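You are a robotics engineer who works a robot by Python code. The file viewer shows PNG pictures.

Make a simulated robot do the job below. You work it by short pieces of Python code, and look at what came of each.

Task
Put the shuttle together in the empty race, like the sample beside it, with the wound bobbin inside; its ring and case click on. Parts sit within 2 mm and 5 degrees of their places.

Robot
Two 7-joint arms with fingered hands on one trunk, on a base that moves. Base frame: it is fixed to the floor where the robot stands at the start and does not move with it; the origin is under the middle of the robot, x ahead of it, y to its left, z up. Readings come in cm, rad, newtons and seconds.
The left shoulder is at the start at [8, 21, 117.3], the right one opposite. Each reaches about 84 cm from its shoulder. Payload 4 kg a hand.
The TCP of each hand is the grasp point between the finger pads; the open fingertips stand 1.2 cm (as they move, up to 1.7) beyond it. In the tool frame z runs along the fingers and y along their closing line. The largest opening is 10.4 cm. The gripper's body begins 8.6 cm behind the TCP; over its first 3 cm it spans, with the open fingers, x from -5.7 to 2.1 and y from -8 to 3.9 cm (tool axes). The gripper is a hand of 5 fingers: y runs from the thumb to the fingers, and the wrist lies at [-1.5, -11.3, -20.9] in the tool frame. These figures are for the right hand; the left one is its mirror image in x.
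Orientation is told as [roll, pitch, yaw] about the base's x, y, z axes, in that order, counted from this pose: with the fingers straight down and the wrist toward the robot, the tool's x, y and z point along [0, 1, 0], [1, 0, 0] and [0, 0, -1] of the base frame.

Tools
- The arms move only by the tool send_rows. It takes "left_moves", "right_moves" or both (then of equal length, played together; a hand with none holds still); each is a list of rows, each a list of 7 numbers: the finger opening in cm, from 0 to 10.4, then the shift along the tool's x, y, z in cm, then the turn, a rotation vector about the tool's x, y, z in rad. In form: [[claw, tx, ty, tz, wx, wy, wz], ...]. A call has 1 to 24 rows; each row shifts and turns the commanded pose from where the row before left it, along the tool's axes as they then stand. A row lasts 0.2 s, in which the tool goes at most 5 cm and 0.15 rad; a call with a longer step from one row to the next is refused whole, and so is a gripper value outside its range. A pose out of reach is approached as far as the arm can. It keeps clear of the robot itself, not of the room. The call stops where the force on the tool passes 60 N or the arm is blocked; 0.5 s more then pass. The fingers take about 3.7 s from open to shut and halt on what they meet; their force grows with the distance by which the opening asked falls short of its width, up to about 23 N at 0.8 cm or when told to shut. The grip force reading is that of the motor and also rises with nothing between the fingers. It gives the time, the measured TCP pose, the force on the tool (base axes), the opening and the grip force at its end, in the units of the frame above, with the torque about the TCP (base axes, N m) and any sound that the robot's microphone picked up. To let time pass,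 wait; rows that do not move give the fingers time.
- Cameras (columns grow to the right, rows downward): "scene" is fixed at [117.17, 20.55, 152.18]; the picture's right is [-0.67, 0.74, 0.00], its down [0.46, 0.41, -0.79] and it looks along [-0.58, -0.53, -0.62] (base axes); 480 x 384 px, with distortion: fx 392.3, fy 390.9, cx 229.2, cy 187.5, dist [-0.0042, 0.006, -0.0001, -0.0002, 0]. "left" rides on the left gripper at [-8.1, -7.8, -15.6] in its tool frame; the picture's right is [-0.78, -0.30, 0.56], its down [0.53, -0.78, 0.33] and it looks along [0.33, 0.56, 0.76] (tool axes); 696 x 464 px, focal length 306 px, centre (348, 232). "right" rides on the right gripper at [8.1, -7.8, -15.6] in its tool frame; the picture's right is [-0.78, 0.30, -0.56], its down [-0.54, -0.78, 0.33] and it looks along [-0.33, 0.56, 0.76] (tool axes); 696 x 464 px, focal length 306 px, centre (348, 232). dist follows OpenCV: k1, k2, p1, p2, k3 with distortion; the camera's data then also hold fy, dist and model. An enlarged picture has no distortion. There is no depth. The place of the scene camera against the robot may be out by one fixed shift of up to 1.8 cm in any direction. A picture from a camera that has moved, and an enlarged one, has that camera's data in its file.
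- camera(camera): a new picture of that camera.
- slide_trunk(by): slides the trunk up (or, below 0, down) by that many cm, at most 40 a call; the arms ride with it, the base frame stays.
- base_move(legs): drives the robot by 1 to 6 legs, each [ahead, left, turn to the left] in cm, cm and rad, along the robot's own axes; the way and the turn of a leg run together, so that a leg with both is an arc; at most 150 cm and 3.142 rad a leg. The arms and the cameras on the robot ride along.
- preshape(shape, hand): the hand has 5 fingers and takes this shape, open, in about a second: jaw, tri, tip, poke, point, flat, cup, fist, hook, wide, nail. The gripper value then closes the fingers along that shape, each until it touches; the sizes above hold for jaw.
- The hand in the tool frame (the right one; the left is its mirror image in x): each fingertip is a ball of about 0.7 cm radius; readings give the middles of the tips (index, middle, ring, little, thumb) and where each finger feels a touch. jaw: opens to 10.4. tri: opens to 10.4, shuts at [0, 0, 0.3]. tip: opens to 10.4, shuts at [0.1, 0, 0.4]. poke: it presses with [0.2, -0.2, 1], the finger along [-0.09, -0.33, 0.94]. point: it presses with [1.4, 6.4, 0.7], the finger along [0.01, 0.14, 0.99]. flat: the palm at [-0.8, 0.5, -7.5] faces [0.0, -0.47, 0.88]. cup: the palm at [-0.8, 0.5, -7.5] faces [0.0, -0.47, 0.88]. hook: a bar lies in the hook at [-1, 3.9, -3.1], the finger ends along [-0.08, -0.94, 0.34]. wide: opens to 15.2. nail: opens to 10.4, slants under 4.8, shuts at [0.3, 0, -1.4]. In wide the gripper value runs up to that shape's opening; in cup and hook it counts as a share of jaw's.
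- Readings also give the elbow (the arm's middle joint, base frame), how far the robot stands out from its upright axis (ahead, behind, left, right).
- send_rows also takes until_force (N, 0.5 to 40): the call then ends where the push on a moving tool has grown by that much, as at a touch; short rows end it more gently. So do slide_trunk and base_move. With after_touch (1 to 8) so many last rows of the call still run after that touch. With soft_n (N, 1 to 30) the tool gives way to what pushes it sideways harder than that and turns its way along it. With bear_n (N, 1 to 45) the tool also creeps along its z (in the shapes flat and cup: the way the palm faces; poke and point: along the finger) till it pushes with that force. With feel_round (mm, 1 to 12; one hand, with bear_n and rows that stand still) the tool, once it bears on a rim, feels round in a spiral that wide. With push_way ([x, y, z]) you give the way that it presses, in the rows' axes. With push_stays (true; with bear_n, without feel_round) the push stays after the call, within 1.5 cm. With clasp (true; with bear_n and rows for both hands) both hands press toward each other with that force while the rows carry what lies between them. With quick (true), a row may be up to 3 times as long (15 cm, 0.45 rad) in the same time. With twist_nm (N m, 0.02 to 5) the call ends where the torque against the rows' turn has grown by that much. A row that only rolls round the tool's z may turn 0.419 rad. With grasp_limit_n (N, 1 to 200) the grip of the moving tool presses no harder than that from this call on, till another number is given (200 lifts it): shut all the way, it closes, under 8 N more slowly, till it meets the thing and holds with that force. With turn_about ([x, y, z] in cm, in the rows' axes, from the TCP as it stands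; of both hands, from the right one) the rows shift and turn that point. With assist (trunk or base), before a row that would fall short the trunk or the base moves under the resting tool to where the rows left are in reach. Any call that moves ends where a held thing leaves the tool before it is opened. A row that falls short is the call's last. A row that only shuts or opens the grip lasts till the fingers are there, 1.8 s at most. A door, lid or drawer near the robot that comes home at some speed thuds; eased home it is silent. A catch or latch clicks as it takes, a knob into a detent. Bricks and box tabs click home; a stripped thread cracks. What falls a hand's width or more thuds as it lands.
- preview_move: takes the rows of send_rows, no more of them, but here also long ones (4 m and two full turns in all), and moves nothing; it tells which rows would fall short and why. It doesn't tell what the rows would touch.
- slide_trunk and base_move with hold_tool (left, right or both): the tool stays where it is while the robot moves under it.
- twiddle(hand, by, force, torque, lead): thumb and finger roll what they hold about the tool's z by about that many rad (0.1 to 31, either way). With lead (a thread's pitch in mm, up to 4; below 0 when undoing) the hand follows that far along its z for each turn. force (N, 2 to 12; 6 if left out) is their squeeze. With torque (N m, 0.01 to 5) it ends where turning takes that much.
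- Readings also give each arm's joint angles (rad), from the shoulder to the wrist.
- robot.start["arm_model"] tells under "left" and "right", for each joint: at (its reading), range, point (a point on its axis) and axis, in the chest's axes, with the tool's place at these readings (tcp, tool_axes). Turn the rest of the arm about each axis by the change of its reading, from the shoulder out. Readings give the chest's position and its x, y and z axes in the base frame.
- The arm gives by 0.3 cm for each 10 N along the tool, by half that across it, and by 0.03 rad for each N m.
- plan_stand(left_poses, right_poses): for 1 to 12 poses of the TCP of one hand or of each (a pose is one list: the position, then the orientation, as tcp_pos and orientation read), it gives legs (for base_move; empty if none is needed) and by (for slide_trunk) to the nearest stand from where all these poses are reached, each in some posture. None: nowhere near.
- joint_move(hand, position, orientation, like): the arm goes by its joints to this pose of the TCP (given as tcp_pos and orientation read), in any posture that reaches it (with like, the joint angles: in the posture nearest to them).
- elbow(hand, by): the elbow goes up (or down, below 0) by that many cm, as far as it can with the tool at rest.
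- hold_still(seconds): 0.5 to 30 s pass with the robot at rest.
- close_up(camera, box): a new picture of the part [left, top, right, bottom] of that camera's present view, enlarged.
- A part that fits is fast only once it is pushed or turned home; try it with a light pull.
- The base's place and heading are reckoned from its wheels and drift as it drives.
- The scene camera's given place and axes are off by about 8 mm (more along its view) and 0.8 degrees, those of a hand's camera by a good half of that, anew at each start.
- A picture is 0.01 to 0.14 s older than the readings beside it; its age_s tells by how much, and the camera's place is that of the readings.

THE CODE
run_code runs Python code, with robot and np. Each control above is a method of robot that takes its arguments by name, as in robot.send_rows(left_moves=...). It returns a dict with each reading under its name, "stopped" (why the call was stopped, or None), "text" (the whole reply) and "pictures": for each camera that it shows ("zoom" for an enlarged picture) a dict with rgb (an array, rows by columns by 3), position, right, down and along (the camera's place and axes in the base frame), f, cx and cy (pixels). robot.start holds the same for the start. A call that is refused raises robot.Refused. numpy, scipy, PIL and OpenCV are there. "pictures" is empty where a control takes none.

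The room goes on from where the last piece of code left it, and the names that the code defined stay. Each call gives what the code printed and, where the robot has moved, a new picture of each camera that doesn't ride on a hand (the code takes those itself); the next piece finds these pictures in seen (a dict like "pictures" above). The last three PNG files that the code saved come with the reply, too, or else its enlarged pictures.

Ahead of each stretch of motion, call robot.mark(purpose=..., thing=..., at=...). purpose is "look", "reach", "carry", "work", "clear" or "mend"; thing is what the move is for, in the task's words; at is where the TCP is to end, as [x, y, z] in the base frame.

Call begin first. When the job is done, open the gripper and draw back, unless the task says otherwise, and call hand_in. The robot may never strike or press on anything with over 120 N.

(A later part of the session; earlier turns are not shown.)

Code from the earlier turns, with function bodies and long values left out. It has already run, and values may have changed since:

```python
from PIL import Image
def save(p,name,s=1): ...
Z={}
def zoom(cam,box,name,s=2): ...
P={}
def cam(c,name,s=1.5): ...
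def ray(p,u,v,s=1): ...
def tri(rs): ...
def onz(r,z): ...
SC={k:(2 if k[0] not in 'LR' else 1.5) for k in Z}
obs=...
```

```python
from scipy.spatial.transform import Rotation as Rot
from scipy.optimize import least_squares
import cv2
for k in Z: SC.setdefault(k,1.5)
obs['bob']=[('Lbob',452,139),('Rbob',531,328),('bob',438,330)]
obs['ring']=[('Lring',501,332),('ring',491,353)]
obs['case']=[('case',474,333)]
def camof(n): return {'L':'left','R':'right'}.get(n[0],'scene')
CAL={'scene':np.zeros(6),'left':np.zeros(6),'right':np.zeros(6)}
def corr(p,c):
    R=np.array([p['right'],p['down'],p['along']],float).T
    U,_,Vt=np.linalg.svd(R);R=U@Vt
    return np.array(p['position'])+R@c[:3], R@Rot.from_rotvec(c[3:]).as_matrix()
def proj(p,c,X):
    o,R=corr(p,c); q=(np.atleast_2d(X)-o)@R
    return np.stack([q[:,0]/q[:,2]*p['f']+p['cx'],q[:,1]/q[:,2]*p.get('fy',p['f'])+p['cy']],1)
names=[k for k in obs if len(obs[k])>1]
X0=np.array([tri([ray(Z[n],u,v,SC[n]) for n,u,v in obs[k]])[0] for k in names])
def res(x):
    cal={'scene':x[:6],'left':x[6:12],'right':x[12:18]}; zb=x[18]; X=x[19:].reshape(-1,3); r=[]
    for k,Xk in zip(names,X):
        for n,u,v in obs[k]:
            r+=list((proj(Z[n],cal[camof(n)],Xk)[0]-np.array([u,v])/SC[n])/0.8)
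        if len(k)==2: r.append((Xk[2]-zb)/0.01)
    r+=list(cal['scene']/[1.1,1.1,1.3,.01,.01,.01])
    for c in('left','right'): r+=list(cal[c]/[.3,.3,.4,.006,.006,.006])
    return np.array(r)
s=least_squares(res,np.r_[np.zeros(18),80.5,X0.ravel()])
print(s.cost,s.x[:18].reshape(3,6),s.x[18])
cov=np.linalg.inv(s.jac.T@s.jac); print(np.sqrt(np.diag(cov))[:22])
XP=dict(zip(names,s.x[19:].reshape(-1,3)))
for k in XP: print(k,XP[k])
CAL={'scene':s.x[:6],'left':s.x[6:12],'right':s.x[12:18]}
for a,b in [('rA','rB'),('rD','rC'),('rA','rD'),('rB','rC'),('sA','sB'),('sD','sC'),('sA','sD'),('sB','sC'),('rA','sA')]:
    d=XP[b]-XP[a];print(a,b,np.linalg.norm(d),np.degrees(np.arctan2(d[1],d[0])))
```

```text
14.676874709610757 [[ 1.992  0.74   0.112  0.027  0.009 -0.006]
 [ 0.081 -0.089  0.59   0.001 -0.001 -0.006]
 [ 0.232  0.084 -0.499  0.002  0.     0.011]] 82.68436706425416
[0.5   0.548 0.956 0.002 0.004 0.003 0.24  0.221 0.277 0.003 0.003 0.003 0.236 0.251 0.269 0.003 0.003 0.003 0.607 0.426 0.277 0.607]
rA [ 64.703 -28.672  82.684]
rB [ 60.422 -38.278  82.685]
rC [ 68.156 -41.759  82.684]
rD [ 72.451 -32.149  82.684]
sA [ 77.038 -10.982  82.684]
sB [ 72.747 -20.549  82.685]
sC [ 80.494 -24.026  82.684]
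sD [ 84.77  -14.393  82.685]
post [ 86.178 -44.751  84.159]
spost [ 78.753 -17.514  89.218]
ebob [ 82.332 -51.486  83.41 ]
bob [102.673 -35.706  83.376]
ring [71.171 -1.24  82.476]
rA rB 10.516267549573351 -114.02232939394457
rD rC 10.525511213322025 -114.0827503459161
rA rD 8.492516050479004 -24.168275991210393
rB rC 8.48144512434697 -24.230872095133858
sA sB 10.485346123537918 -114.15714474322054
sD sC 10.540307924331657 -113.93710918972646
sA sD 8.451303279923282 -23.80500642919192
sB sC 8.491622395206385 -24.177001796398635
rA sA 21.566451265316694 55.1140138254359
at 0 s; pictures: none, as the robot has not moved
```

```python
def cray(n,u,v,s=None,p=None,c=None):
    p=p or (Z[n] if n in Z else P[n]); s=s or SC[n]
    o,R=corr(p,CAL[c or camof(n)])
    d=R@np.array([(u/s-p['cx'])/p['f'],(v/s-p['cy'])/p.get('fy',p['f']),1]);return o,d/np.linalg.norm(d)
zt=81.6
for u,v in [(871,820),(500,349),(27,443),(565,957),(28,900)]:
    print('S',onz(cray('S0',u,v,2.5),zt))
for u,v in [(535,394),(1040,329),(549,72)]:
    print('L',onz(cray('L0',u,v,1.5),zt))
print('case',onz(cray('case',474,333),83.8),onz(cray('case',309,353),83.8))
print('leg',onz(cray('R0',143,320,1.5),0),onz(cray('L0',714,455,1.5),0),onz(cray('R0',365,600,1.5),0),onz(cray('R0',340,565,1.5),0))
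print('driver',[tri([cray(*a) for a in o]) for o in [[('Lrace',298,356),('Rrace',480,155),('race',534,309)],[('Lrace',320,339),('Rrace',504,173),('race',513,295)],[('Lrace',524,282),('Rrace',606,324),('race',466,190)],[('Lrace',493,281),('Rrace',600,300),('race',464,206)]]])
print('hookpts',[tri([cray(*a) for a in o]) for o in [[('Lhook',422,199),('Rhook',417,256),('hook',586,448)],[('Lhook',534,56),('hook',446,410)],[('Lhook',417,277),('Rhook',373,285)],[('Lhook',416,250),('Rhook',383,272),('hook',613,473)]]])
print('notch',[tri([cray(*a) for a in o]) for o in [[('Lrace',311,99),('Rrace',711,80),('race',301,237)],[('Lrace',406,62),('Rrace',789,140),('race',239,203)]]])
```

```text
S [64.735  9.691 81.6  ]
S [ 30.92  -66.835  81.6  ]
S [ 86.76  -92.856  81.6  ]
S [89.59  -1.199 81.6  ]
S [113.251 -33.796  81.6  ]
L [64.628  9.406 81.6  ]
L [ 44.673 -34.583  81.6  ]
L [121.805 -16.244  81.6  ]
case [ 65.523 -68.65   83.8  ] [ 68.853 -70.949  83.8  ]
leg [66.956  2.532  0.   ] [66.309  2.926  0.   ] [ 31.109 -74.472   0.   ] [ 36.014 -65.018   0.   ]
driver [(array([ 66.366, -32.849,  87.255]), [0.03, 0.03, 0.04]), (array([ 66.384, -33.421,  87.277]), [0.01, 0.01, 0.01]), (array([ 64.638, -36.709,  87.245]), [0.02, 0.04, 0.04]), (array([ 65.065, -36.346,  87.279]), [0.02, 0.04, 0.06])]
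hookpts [(array([ 85.05 , -43.371,  82.983]), [0.01, 0.05, 0.04]), (array([ 86.316, -46.406,  82.965]), [0.05, 0.05]), (array([ 84.838, -43.019,  81.558]), [0.03, 0.03]), (array([ 84.745, -43.002,  82.234]), [0.02, 0.03, 0.03])]
notch [(array([ 70.006, -35.788,  89.793]), [0.29, 0.24, 0.08]), (array([ 69.903, -37.754,  89.515]), [0.02, 0.04, 0.03])]
at 0 s; pictures: none, as the robot has not moved
```

```python
from scipy import ndimage as ndi
from PIL import ImageDraw
def circ(c,r,a0=0,a1=360,n=72,R=None,z=0):
    a=np.radians(np.linspace(a0,a1,n)); q=np.stack([r*np.cos(a),r*np.sin(a),np.full(n,z)],1)
    if R is not None: q=q@R.T
    return q+np.array(c)
def pj(n,X): return proj(Z[n],CAL[camof(n)],X)
def edges(n,X,w,sig=0.8,thr=2.0):
    im=Z[n]['rgb'].astype(float); uv=pj(n,X)
    t=np.gradient(uv,axis=0);t/=np.linalg.norm(t,axis=1)[:,None]+1e-9; nr=np.stack([-t[:,1],t[:,0]],1)
    ss=np.arange(-w-2,w+2.01,0.25)
    prof=0
    for dt in(-1,0,1):
        pts=uv[:,None,:]+nr[:,None,:]*ss[None,:,None]+dt*t[:,None,:]-0.5
        prof=prof+np.stack([ndi.map_coordinates(im[...,k],[pts[...,1],pts[...,0]],order=1,mode='nearest') for k in range(3)],-1)/3
    g=np.linalg.norm(ndi.gaussian_filter1d(prof,sig*4,axis=1,order=1),axis=2)*4
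    g[:,:8]=0;g[:,-8:]=0
    i=(g*np.exp(-0.5*(ss/(w*1.0))**2)).argmax(1); m=g[np.arange(len(i)),i]
    H,W=im.shape[:2]
    ok=(m>thr)&(i>8)&(i<len(ss)-9)&(uv[:,0]>2)&(uv[:,0]<W-2)&(uv[:,1]>2)&(uv[:,1]<H-2)
    return uv+nr*ss[i][:,None],nr,ok
def efit(model,x0,ws=(5,3,2,1.5),prior=None,verbose=True):
    x=np.array(x0,float)
    for w in ws:
        E=[edges(n,X,w) for n,X in model(x)]
        def f(x):
            r=[((pj(n,X)-e[0])*e[1]).sum(1)[e[2]] for (n,X),e in zip(model(x),E)]
            if prior: r.append(prior(x))
            return np.concatenate(r)
        s=least_squares(f,x,loss='cauchy',f_scale=0.5);x=s.x
    if verbose: print('fit',x,'med',round(float(np.median(abs(s.fun))),2),'n',len(s.fun))
    return x
def overlay(items,name,s=2,crop=True,gain=1):
    ns=list(dict.fromkeys(n for n,_ in items)); ims=[]
    for n in ns:
        a=Z[n]['rgb']
        if gain!=1: a=(255*(a/255.)**(1/gain)).astype(np.uint8)
        uvs=[pj(n,X) for m,X in items if m==n]; al=np.concatenate(uvs)
        if crop: l,t=np.maximum(al.min(0)-20,0).astype(int); r,b=np.minimum(al.max(0)+20,a.shape[1::-1]).astype(int)
        else: l,t,r,b=0,0,a.shape[1],a.shape[0]
        k=(560 if len(ns)>2 else 750 if len(ns)==2 else 1000)/max(r-l,b-t)
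        im=Image.fromarray(a[t:b,l:r]).resize((int((r-l)*k),int((b-t)*k)),Image.BICUBIC); d=ImageDraw.Draw(im)
        for uv in uvs:
            for u,v in (uv-[l,t])*k: d.ellipse([u-1,v-1,u+1,v+1],fill=(255,0,255))
        ims.append(im)
    out=Image.new('RGB',(sum(i.width for i in ims),max(i.height for i in ims)));x=0
    for i in ims: out.paste(i,(x,0));x+=i.width
    out.save(name+'.png')
def az(n,c):
    d=np.array(Z[n]['position'])-c; return np.degrees(np.arctan2(d[1],d[0]))
def near(n,c,r,z=0,h=70,R=None,nn=36,off=0):
    a=az(n,np.array(c))+off; return (n,circ(c,r,a-h,a+h,nn,R,z))
def m_ring(x):
    c=x[:3];o=[]
    for n in('Lring','ring'):
        o+=[(n,circ(c,x[3])),(n,circ(c,x[4])),near(n,c,x[3],-x[5],50),near(n,c,x[4],-x[5],50,off=180)]
    return o
xr=efit(m_ring,[*XP['ring'],2.8,1.9,0.85]);overlay(m_ring(xr),'o1')
def m_bob(x):
    c=x[:3];o=[]
    for n in('Lbob','bob','Rbob'):
        o+=[near(n,c,x[3],0,85,off=180),near(n,c,x[3],-x[6],70),(n,circ(c,x[4],n=24)),near(n,c,x[3],-x[5],70)]
    return o
xb=efit(m_bob,[*XP['bob'],1.35,0.33,1.8,0.1]);overlay(m_bob(xb),'o2')
def m_race(x):
    c=x[:3];o=[]
    for n in('Lrace','race','Rrace'):
        o+=[near(n,c,x[3],0,80,off=180),near(n,c,x[3],-x[4],70),(n,circ(c,x[5],97,215,z=-x[7],n=30)),(n,circ(c,x[6],97,215,z=-x[7],n=30))]
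    return o
xc=efit(m_race,[66.43,-35.21,87.6,3.15,1.5,2.35,1.8,0.33]);overlay(m_race(xc),'o3',gain=1.8)
```

```text
fit [71.174 -1.231 82.532  2.926  1.98   0.821] med 0.19 n 426
fit [102.66  -35.718  83.361   1.375   0.326   1.782   0.097] med 0.25 n 396
fit [ 66.449 -35.209  87.537   3.238   1.588   2.35    1.762   0.296] med 0.28 n 389
at 0 s; pictures: o1.png, o2.png, o3.png
```

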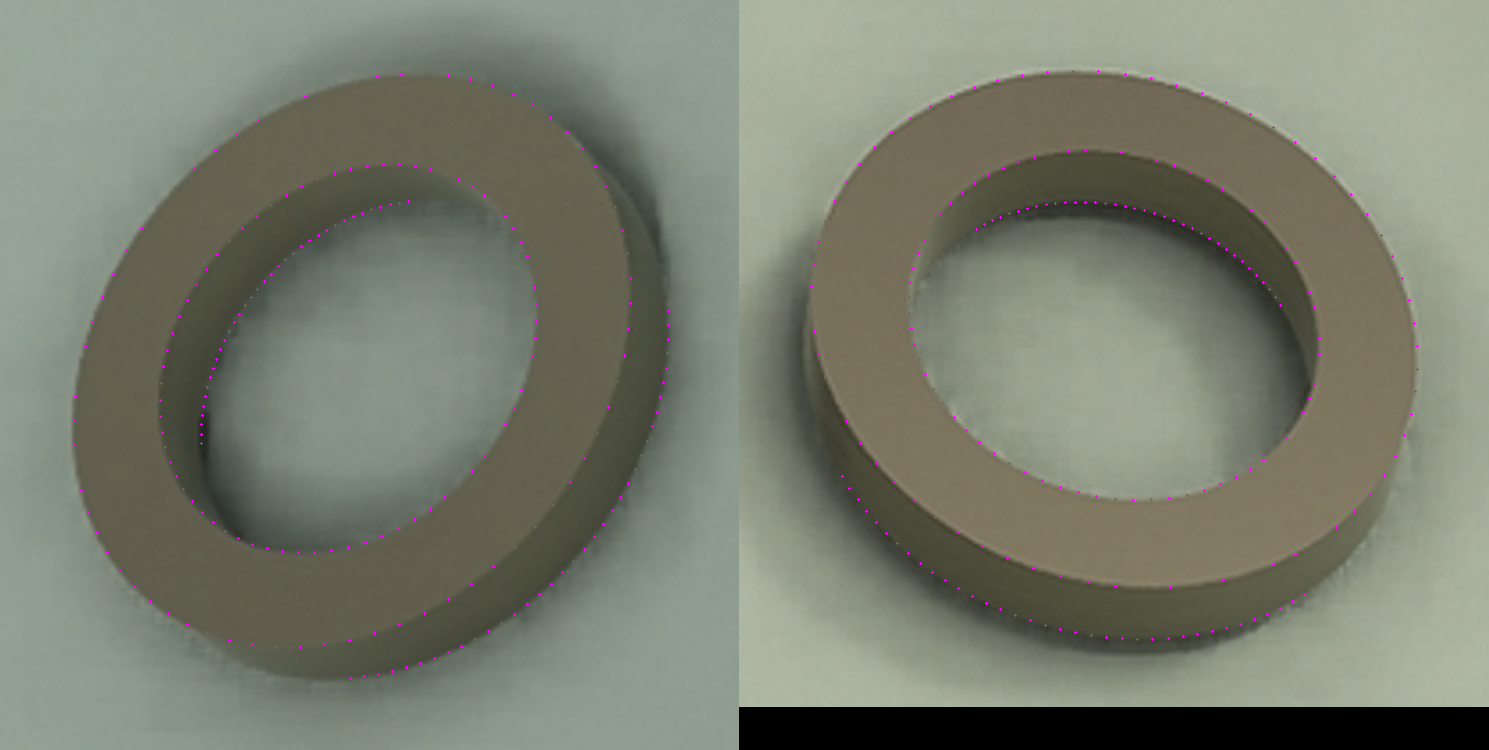

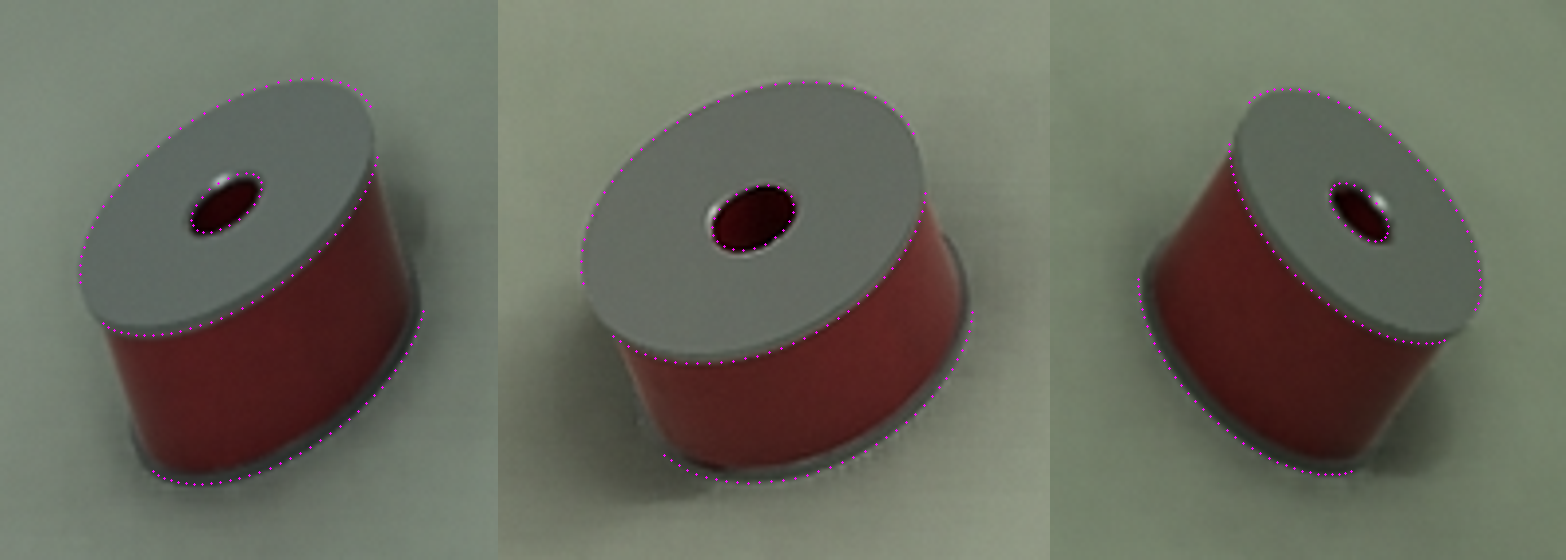

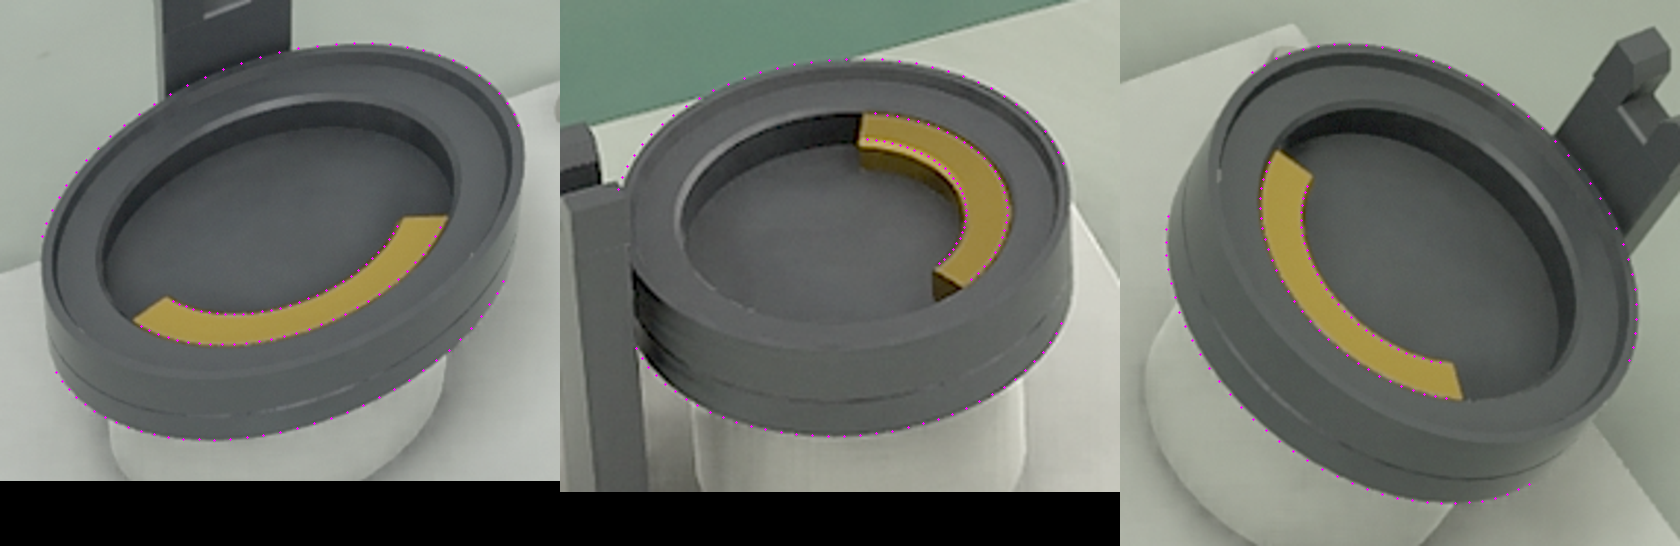

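```python
def m_hook(x):
    c=x[:3];rr,hr,rw,hw,ri,rf,hf=x[3:10];o=[]
    o+=[('hook',circ(c,rr,0,120,30)),('hook',circ(c,rr,0,120,30,z=hr)),('hook',circ(c,rw,0,120,30,z=hr)),('hook',circ(c,rw,0,120,30,z=hw)),('hook',circ(c,rf,190,260,20,z=hf))]
    o+=[('Lhook',circ(c,rr,70,125,20)),('Lhook',circ(c,rr,45,125,25,z=hr)),('Lhook',circ(c,rw,-80,125,50,z=hw)),('Lhook',circ(c,ri,-80,125,50,z=hw)),('Lhook',circ(c,rf,215,265,20,z=hf)),('Lhook',circ(c,rf,140,210,20))]
    o+=[('Rhook',circ(c,rr,65,125,20,z=hr)),('Rhook',circ(c,rw,-80,50,50,z=hw)),('Rhook',circ(c,ri,-80,125,50,z=hw)),('Rhook',circ(c,rf,150,250,25))]
    return o
xh=efit(m_hook,[86.18,-44.75,81.56,2.25,0.68,1.8,1.42,1.65,1.65,0.2],ws=(3,2,1.5));overlay(m_hook(xh),'o1')
def m_samp(x):
    c=x[:3];o=[]
    for n in('Lsample','sample','Rsample'):
        o+=[near(n,c,3.238,-1.588,60),near(n,c,x[3],x[4],70),near(n,c,x[3],x[4],70,off=180),near(n,c,x[5],x[4],60),(n,circ(c,x[6],z=x[7]))]
    return o
xs=efit(m_samp,[78.76,-17.5,87.54,2.92,0.65,1.98,1.56,1.65]);overlay(m_samp(xs),'o2',gain=1.4)
def m_race2(x):
    c=xc[:3];o=[]
    for n in('Lrace','Rrace'):
        o+=[near(n,c,x[0],x[1],55,off=180),near(n,c,x[0],x[2],55,off=180),near(n,c,x[3],x[4],65,off=180),near(n,c,x[3],x[5],65,off=180)]
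    return o
xc2=efit(m_race2,[2.35,-0.4,-1.0,3.05,-0.1,-0.3],ws=(3,2,1.5));overlay(m_race2(xc2),'o3',gain=1.8)
```

```text
fit [ 86.179 -44.725  81.624   2.275   0.58    1.775   1.394   1.693   1.626   0.198] med 0.31 n 433
fit [ 78.766 -17.495  87.56    2.926   0.721   1.965   1.591   1.584] med 0.25 n 627
fit [ 2.33  -0.225 -0.838  3.025  0.083 -0.215] med 0.35 n 269
at 0 s; pictures: o1.png, o2.png, o3.png
```

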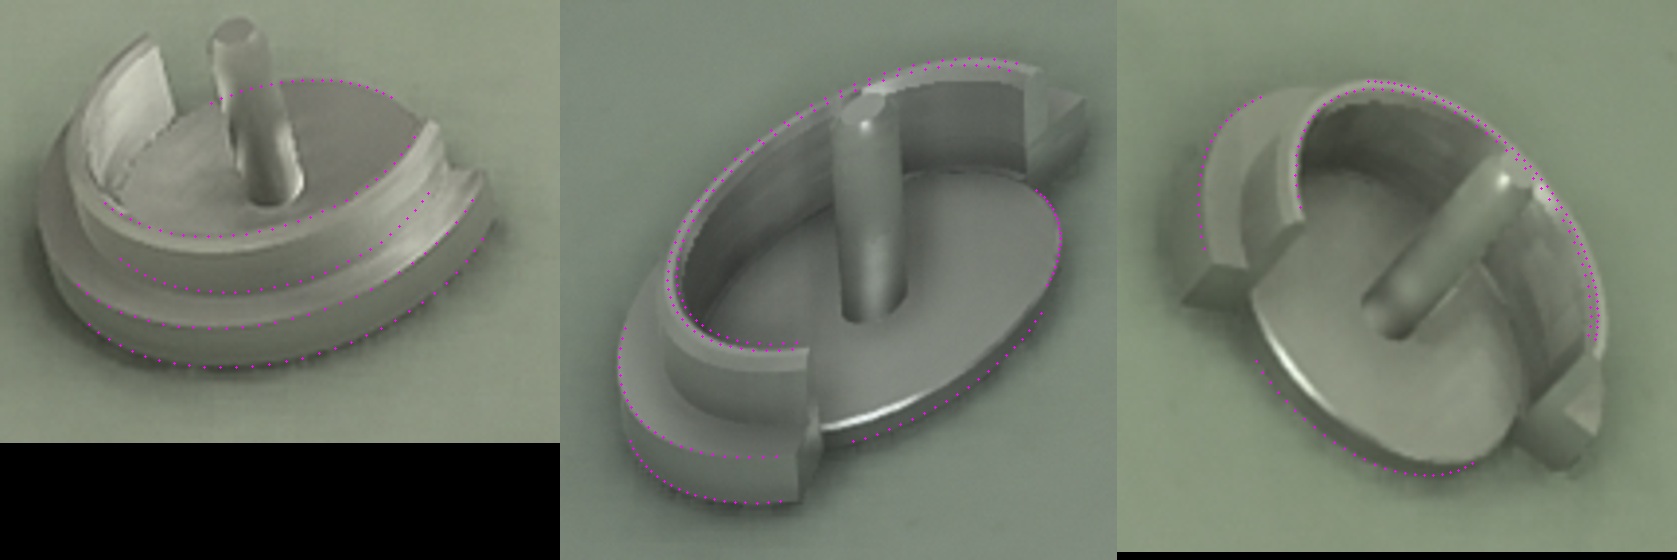

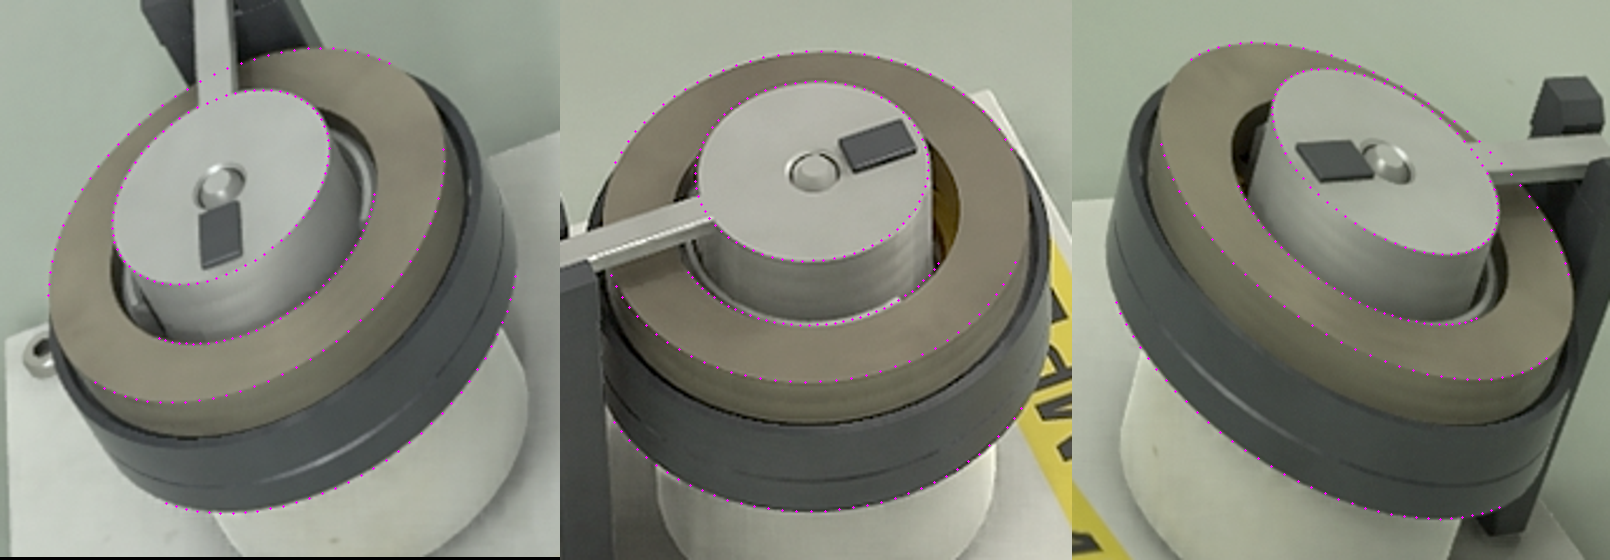

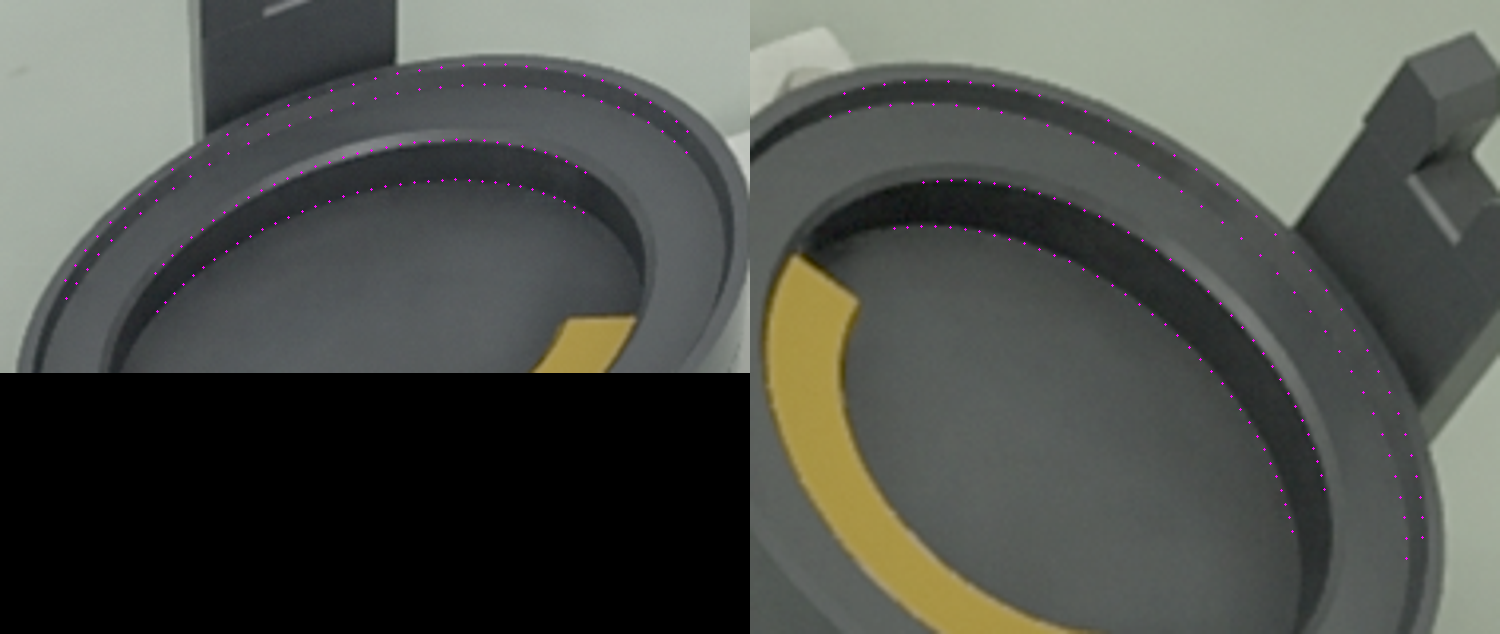

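```python
AM=robot.start['arm_model']
R0=np.array([[0,1,0],[1,0,0],[0,0,-1.]]).T
def RofO(o): return Rot.from_euler('xyz',o).as_matrix()@R0
def OofR(R): return Rot.from_matrix(R@R0.T).as_euler('xyz')
def fk(h,q):
    m=AM[h];R=np.eye(3);t=np.zeros(3);pts=[]
    for i in range(7):
        p=np.array(m['point'][i]);a=np.array(m['axis'][i]);a/=np.linalg.norm(a)
        pts.append(R@p+t)
        Ri=Rot.from_rotvec(a*(q[i]-m['at'][i])).as_matrix()
        t=t+R@(p-Ri@p);R=R@Ri
    return R@np.array(m['tcp'])+t,R@np.array(m['tool_axes']).T,pts
def ik(h,p,R,n=6):
    m=AM[h];lo,hi=np.array(m['range']).T;best=None;rng=np.random.default_rng(0)
    for k in range(n):
        q0=np.clip(np.array(m['at'])*(0.7)+rng.normal(size=7)*0.4*(k>0),lo+.06,hi-.06)
        def f(q):
            a,b,_=fk(h,q);return np.r_[a-p,30*Rot.from_matrix(b@R.T).as_rotvec(),0.05*((q-(lo+hi)/2)/(hi-lo)*2)**3]
        s=least_squares(f,q0,bounds=(lo+.05,hi-.05),max_nfev=60)
        if best is None or s.cost<best.cost: best=s
        if np.linalg.norm(s.fun[:6])<0.02: break
    return best.x,np.linalg.norm(best.fun[:6])
TH=np.radians(-24.1);U=np.array([np.cos(TH),np.sin(TH),0]);V=np.array([-np.sin(TH),np.cos(TH),0])
T={'hook':('right',[86.2,-44.7,84],46),'hookrace':('right',[66.4,-35.2,89],0),'hookraceup':('right',[66.4,-35.2,98],0),'case':('right',[65.5,-68.6,83],50),'caserace':('right',[66.4,-35.2,89],60),
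'ring':('left',[71.2,-1.2,82.5],-30),'ringrace':('left',[66.4,-35.2,88],-75),'bob':('left',[102.7,-35.7,83],-25),'bobup':('left',[102.7,-35.7,93],-25),'bobrace':('left',[66.4,-35.2,89],-45)}
for su,sv in[(36,-3),(39,-4)]:
    c=U*su+V*sv+[0,0,117.3];Rb=Rot.from_euler('z',TH).as_matrix();print(c)
    for k,(h,p,y) in T.items():
        q,e=ik(h,Rb.T@(np.array(p)-c),Rb.T@RofO([0,0,TH+np.radians(y)]),3);print(k,q,round(e,2),fk(h,q)[2][3])
r=robot.plan_stand(left_poses=[[*p,0,0,TH+np.radians(y)] for h,p,y in T.values() if h=='left'],right_poses=[[*p,0,0,TH+np.radians(y)] for h,p,y in T.values() if h=='right'])
print(r['text'])
for u,v in [(779,690),(832,627),(935,862),(1050,860),(1115,775),(912,675),(1010,735),(1045,690)]: print(onz(cray('S0',u,v,2.5),25),onz(cray('S0',u,v,2.5),18))
```

```text
[ 31.637 -17.438 117.3  ]
hook [ 0.266  0.932 -0.94   1.114  0.883 -1.107 -0.27 ] 0.0 [ 29.949 -28.505 -18.723]
hookrace [-0.145  0.319 -0.65   2.065 -0.271 -1.848  0.678] 0.0 [ 15.83  -20.875 -28.908]
hookraceup [ 0.338  1.636 -1.54   2.102  1.008 -1.68   1.731] 0.0 [ 35.373 -32.57    2.021]
case [ 1.053  0.812 -0.943  1.281  1.187 -1.428 -0.988] 0.0 [ 16.802 -39.811 -21.375]
caserace [ 0.564  0.526 -1.054  2.001  0.728 -1.568 -0.21 ] 0.0 [ 18.916 -29.867 -26.34 ]
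ring [-0.637 -0.513  1.25   2.147  1.009 -1.496 -0.828] 0.0 [ -5.585  28.758 -25.888]
ringrace [-0.74   0.423  0.44   1.843  0.371 -1.845 -0.835] 0.0 [ 15.149  13.367 -28.092]
bob [-0.174  1.075  0.451  0.561 -0.055 -1.032 -0.588] 0.0 [ 32.812  15.938 -15.83 ]
bobup [-0.268  1.233  0.686  0.695 -0.296 -1.25  -0.617] 0.0 [ 34.279  12.647 -11.362]
bobrace [-0.905  0.338  0.435  2.001  0.06  -1.697 -0.312] 0.0 [ 12.268  14.184 -28.906]
[ 33.967 -19.576 117.3  ]
hook [ 0.307  0.872 -0.982  1.257  0.822 -1.141 -0.181] 0.0 [ 28.535 -29.1   -20.037]
hookrace [-0.501  0.235 -0.358  2.117 -0.412 -1.867  0.652] 0.0 [ 12.699 -18.959 -29.545]
hookraceup [ 0.256  1.742 -1.592  2.155  1.092 -1.668  1.895] 0.0 [ 35.869 -30.165   5.292]
case [ 1.121  0.71  -0.925  1.426  1.117 -1.496 -0.967] 0.0 [ 14.508 -38.273 -23.429]
caserace [ 0.566  0.448 -1.099  2.092  0.648 -1.604 -0.171] 0.0 [ 17.171 -28.843 -27.332]
ring [-0.487 -0.588  1.2    2.171  1.095 -1.494 -0.914] 0.0 [ -8.29   27.611 -24.625]
ringrace [-0.686  0.321  0.346  1.962  0.43  -1.851 -0.764] 0.0 [ 13.364  15.794 -29.064]
bob [-0.226  0.952  0.492  0.808 -0.041 -1.148 -0.618] 0.0 [ 30.435  15.04  -18.807]
bobup [-0.271  1.105  0.557  0.918 -0.158 -1.374 -0.601] 0.0 [ 32.634  13.233 -14.946]
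bobrace [-1.017  0.255  0.512  2.112  0.058 -1.717 -0.28 ] 0.0 [ 10.101  15.67  -29.48 ]
legs: [[45.0, -30.0, 0.0], [0.0, 0.0, -0.524]]
by: 20.0
[ 11.133 -23.77   25.   ] [  5.326 -26.317  18.   ]
[ -7.708 -24.598  25.   ] [-14.559 -27.192  18.   ]
[23.186  9.469 25.   ] [18.045  8.76  18.   ]
[11.938 21.441 25.   ] [ 6.175 21.395 18.   ]
[-9.162 23.528 25.   ] [-16.093  23.597  18.   ]
[-6.88  -8.831 25.   ] [-13.684 -10.552  18.   ]
[-5.74   8.528 25.   ] [-12.481   7.767  18.   ]
[-18.83    9.181  25.   ] [-26.295   8.456  18.   ]
at 0 s; pictures: scene
```

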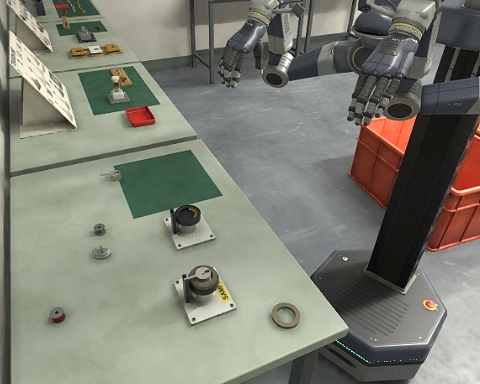

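```python
T['ringup']=('left',[71.2,-1.2,96],-40);T['ringraceup']=('left',[66.4,-35.2,96],-75)
for su,sv,h0 in[(38,-4,122),(41,-4,128),(44,-4,134)]:
    c=U*su+V*sv+[0,0,h0];Rb=Rot.from_euler('z',TH).as_matrix();print(c)
    for k,(h,p,y) in T.items():
        q,e=ik(h,Rb.T@(np.array(p)-c),Rb.T@RofO([0,0,TH+np.radians(y)]),3);print(k,q.round(2),round(e,2),(fk(h,q)[2][3]+[su,sv,h0]).round())
```

```text
[ 33.054 -19.168 122.   ]
hook [ 0.25  0.8  -0.91  1.13  0.78 -1.05 -0.29] 0.0 [ 65. -31. 100.]
hookrace [-0.01  0.16 -0.85  2.03 -0.36 -1.69  0.76] 0.0 [ 49. -26.  92.]
hookraceup [-1.27  0.44  0.54  2.12 -0.65 -1.87  0.31] 0.0 [ 48. -14.  94.]
case [ 1.08  0.66 -0.93  1.3   1.08 -1.4  -1.07] 0.0 [ 53. -41.  98.]
caserace [ 0.58  0.26 -1.05  2.    0.53 -1.52 -0.38] 0.0 [ 50. -30.  93.]
ring [-0.36 -0.51  1.03  2.05  0.99 -1.42 -1.04] 0.0 [31. 21. 96.]
ringrace [-0.91  0.26  0.62  1.87  0.39 -1.72 -0.9 ] 0.0 [49. 12. 93.]
bob [-0.09  0.93  0.18  0.62  0.17 -0.98 -0.55] 0.0 [ 69.  15. 103.]
bobup [-0.25  1.07  0.57  0.81 -0.14 -1.24 -0.62] 0.0 [ 70.  10. 106.]
bobrace [-0.92  0.13  0.42  2.02  0.12 -1.52 -0.26] 0.0 [46. 15. 92.]
ringup [-0.99 -0.82  1.7   2.22  1.45 -1.61 -0.71] 0.0 [ 32.  34. 101.]
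ringraceup [-0.31  0.42 -0.07  1.96  0.56 -1.9  -0.61] 0.0 [56. 14. 94.]
[ 35.793 -20.393 128.   ]
hook [ 0.28  0.65 -0.95  1.14  0.71 -0.94 -0.32] 0.0 [ 65. -31. 104.]
hookrace [ 0.44 -0.23 -1.17  1.97 -0.6  -1.35  0.64] 0.0 [ 41. -23.  99.]
hookraceup [-0.67  0.13 -0.23  2.14 -0.48 -1.81  0.68] 0.0 [ 51. -24.  98.]
case [ 1.11  0.47 -0.83  1.28  0.95 -1.38 -1.24] 0.0 [ 53. -37. 101.]
caserace [ 0.22 -0.08 -0.59  1.97  0.36 -1.39 -0.67] 0.0 [ 45. -25.  98.]
ring [ 0.02 -0.49  0.76  1.92  0.95 -1.36 -1.32] 0.0 [ 34.  15. 102.]
ringrace [-0.56  0.03  0.15  1.84  0.49 -1.46 -0.85] 0.0 [48. 17. 98.]
bob [-0.13  0.8   0.26  0.67  0.17 -0.89 -0.62] 0.0 [ 69.  14. 106.]
bobup [-0.23  0.86  0.43  0.93  0.02 -1.19 -0.59] 0.0 [ 70.  12. 107.]
bobrace [-0.74 -0.08  0.13  1.98  0.12 -1.27 -0.17] 0.0 [45. 20. 98.]
ringup [-0.63 -0.73  1.36  2.19  1.31 -1.56 -0.98] 0.0 [ 31.  28. 106.]
ringraceup [-0.79  0.2   0.42  1.99  0.44 -1.75 -0.77] 0.0 [51. 14. 98.]
[ 38.531 -21.618 134.   ]
hook [ 0.24  0.48 -0.83  1.09  0.62 -0.84 -0.44] 0.0 [ 64. -29. 107.]
hookrace [ 0.16 -0.37 -0.87  1.87 -0.7  -1.12  0.75] 0.0 [ 40. -24. 107.]
hookraceup [ 0.5  -0.41 -1.24  2.1  -0.74 -1.37  0.54] 0.0 [ 40. -21. 107.]
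case [ 0.99  0.31 -0.53  1.2   0.8  -1.37 -1.47] 0.0 [ 55. -32. 105.]
caserace [ 0.35 -0.3  -0.62  1.89  0.31 -1.2  -0.88] 0.0 [ 42. -22. 106.]
ring [ 0.1  -0.54  0.69  1.74  1.01 -1.22 -1.53] 0.0 [ 35.  14. 109.]
ringrace [-0.81 -0.12  0.31  1.77  0.52 -1.21 -0.87] 0.0 [ 48.  21. 104.]
bob [-0.14  0.69  0.29  0.64  0.21 -0.76 -0.69] 0.0 [ 69.  14. 110.]
bobup [-0.27  0.71  0.46  0.98  0.06 -1.09 -0.63] 0.0 [ 69.  12. 110.]
bobrace [-0.76 -0.23  0.06  1.89  0.07 -1.02 -0.1 ] 0.0 [ 45.  23. 105.]
ringup [-0.3  -0.69  1.07  2.1   1.21 -1.49 -1.25] 0.0 [ 32.  21. 111.]
ringraceup [-0.64 -0.03  0.18  1.98  0.47 -1.49 -0.77] 0.0 [ 49.  19. 104.]
at 0 s; pictures: none, as the robot has not moved
```

```python
robot.mark(purpose='reach',thing='shuttle hook',at=[51,-76,112])
r=robot.base_move(legs=[[40,-14.3,-0.415]]);print(r['text'])
ST=r
```

```text
time: 3.2
left_tcp_pos: [71.53, -44.11, 117.49]
left_orientation: [0.001, 0.003, -0.41]
left_wrist_force: [0.6, 0.0, -0.9]
left_wrist_torque: [0.02, -0.02, 0.05]
left_finger_gap: 10.38
left_grasp_force: 0.1
left_shape: jaw
left_fingertips: [[-0.55, 5.78, 0.2], [1.07, 5.91, 0.43], [2.83, 5.95, -0.01], [4.34, 5.64, -1.91], [-0.04, -5.92, 0.15]]
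left_joint angles: [-1.206, 1.442, 0.464, 1.553, -1.206, -2.012, -0.04]
left_elbow: [48.2, -35.54, 111.75]
right_tcp_pos: [50.7, -75.41, 112.15]
right_orientation: [0.002, 0.003, -0.41]
right_wrist_force: [0.2, 0.8, 0.2]
right_wrist_torque: [-0.02, 0.0, -0.01]
right_finger_gap: 10.35
right_grasp_force: 0.0
right_shape: jaw
right_fingertips: [[0.63, 5.79, 0.26], [-1.1, 5.93, 0.42], [-2.76, 5.9, 0.03], [-4.25, 5.73, -1.87], [-0.01, -5.77, 0.13]]
right_joint angles: [1.428, 1.272, -0.515, 1.874, 1.349, -2.014, 0.119]
right_elbow: [25.33, -71.4, 106.93]
trunk travel left (down, up): [-54.8, 29.2]
robot x, y, heading: [35.06, -21.94, -0.408]
stands out: [50.2, 27.0, 29.1, 55.5]
chest position: [35.04, -22.42, 117.36]
chest axes: [[0.9168, -0.3992, -0.0024], [0.3993, 0.9168, 0.0023], [0.0013, -0.0031, 1.0]]
at 3 s; pictures: scene
```

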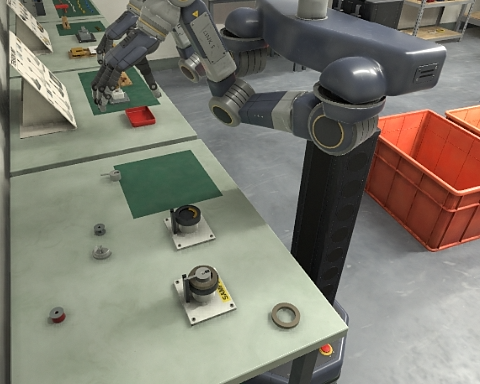

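```python
META={};cnt=[0]
def full(c):
    r=robot.camera(camera=c);p=r['pictures'][c];cnt[0]+=1
    n={'left':'L','right':'R','scene':'s'}[c]+'%d'%cnt[0];Z[n]=p;SC[n]=1;META[n]=dict(st=ST,full=n);return n
def shot(fn,X,half,tag):
    c=camof(fn);p=Z[fn];H,W=p['rgb'].shape[:2]
    o,R=corr(p,CAL[c]);dz=((np.array(X)-o)@R)[2]
    if dz<=0: return None
    uv=pj(fn,np.array(X,float))[0]
    if not(2<uv[0]<W-2 and 2<uv[1]<H-2): return None
    h=max(2*half*p['f']/dz,H/6+.5)
    k=2 if c!='scene' else 4
    h=min(H,int(np.ceil(h/k)*k));w=h*W//H
    l=int(np.clip(uv[0]-w/2,0,W-w));t=int(np.clip(uv[1]-h/2,0,H-h))
    r=robot.close_up(camera=c,box=[l,t,l+w,t+h]);n=fn+tag;Z[n]=r['pictures']['zoom'];SC[n]=1;META[n]=META[fn];return n
def sheet(ns,name,s=1,cols=2,gain=1):
    ims=[Image.fromarray((255*(Z[n]['rgb']/255.)**(1/gain)).astype(np.uint8)) for n in ns if n]
    W,H=int(696*s),int(464*s);out=Image.new('RGB',(W*min(cols,len(ims)),H*((len(ims)+cols-1)//cols)))
    for i,m in enumerate(ims): out.paste(m.resize((int(m.width*s),int(m.height*s)),Image.LANCZOS),(i%cols*W,i//cols*H))
    out.save(name+'.png')
a=full('left');b=full('right');sheet([a,b],'o1')
print(a,b)
```

```text
L1 R2
at 3 s; pictures: o1.png
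```

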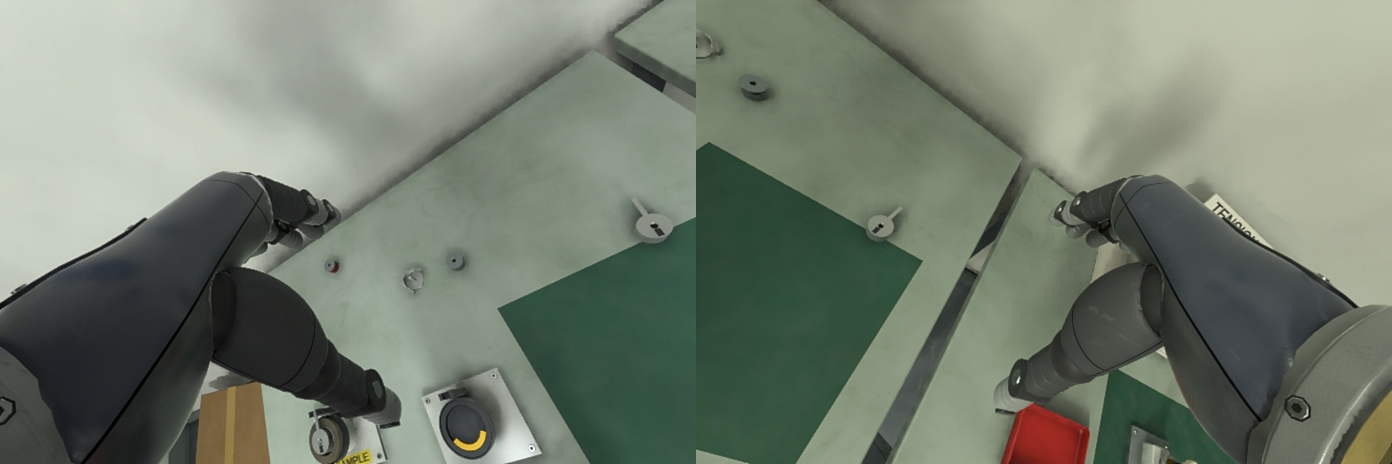

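```python
XP['case']=np.array([65.5,-68.65,83.8]);XP['race']=xc[:3].copy()
ns=[shot('L1',XP['race']-[0,0,3],7,'race'),shot('L1',(XP['post']+XP['ebob'])/2,3,'hook'),shot('L1',XP['bob'],3,'bob'),shot('L1',XP['case'],3,'case')]
sheet(ns,'o1')
ns2=[shot('R2',XP['case'],3,'case'),shot('R2',(XP['post']+XP['ebob'])/2,5,'hook'),shot('L1',XP['sB'],3,'samp')]
sheet(ns2,'o2');print(ns,ns2)
for n in ns+ns2:
    for k in XP:
        uv=pj(n,XP[k])[0]
        if 0<uv[0]<696 and 0<uv[1]<464: print(n,k,uv)
```

```text
['L1race', 'L1hook', 'L1bob', 'L1case'] ['R2case', 'R2hook', 'L1samp']
L1race rA [279.659 444.002]
L1race rB [610.003 343.541]
L1race rC [449.499  37.556]
L1race rD [164.44  151.249]
L1race race [322.755 257.298]
L1hook post [224.328 284.879]
L1hook ebob [481.544 181.355]
L1bob bob [353.359 236.786]
L1case case [389.467 234.925]
R2case case [349.843 235.64 ]
R2hook post [18.272 81.963]
R2hook ebob [394.047 383.392]
L1samp rD [633.937  38.899]
L1samp sB [351.621 363.59 ]
L1samp sC [252.019  16.995]
L1samp spost [  7.386 279.333]
at 3 s; pictures: o1.png, o2.png
```

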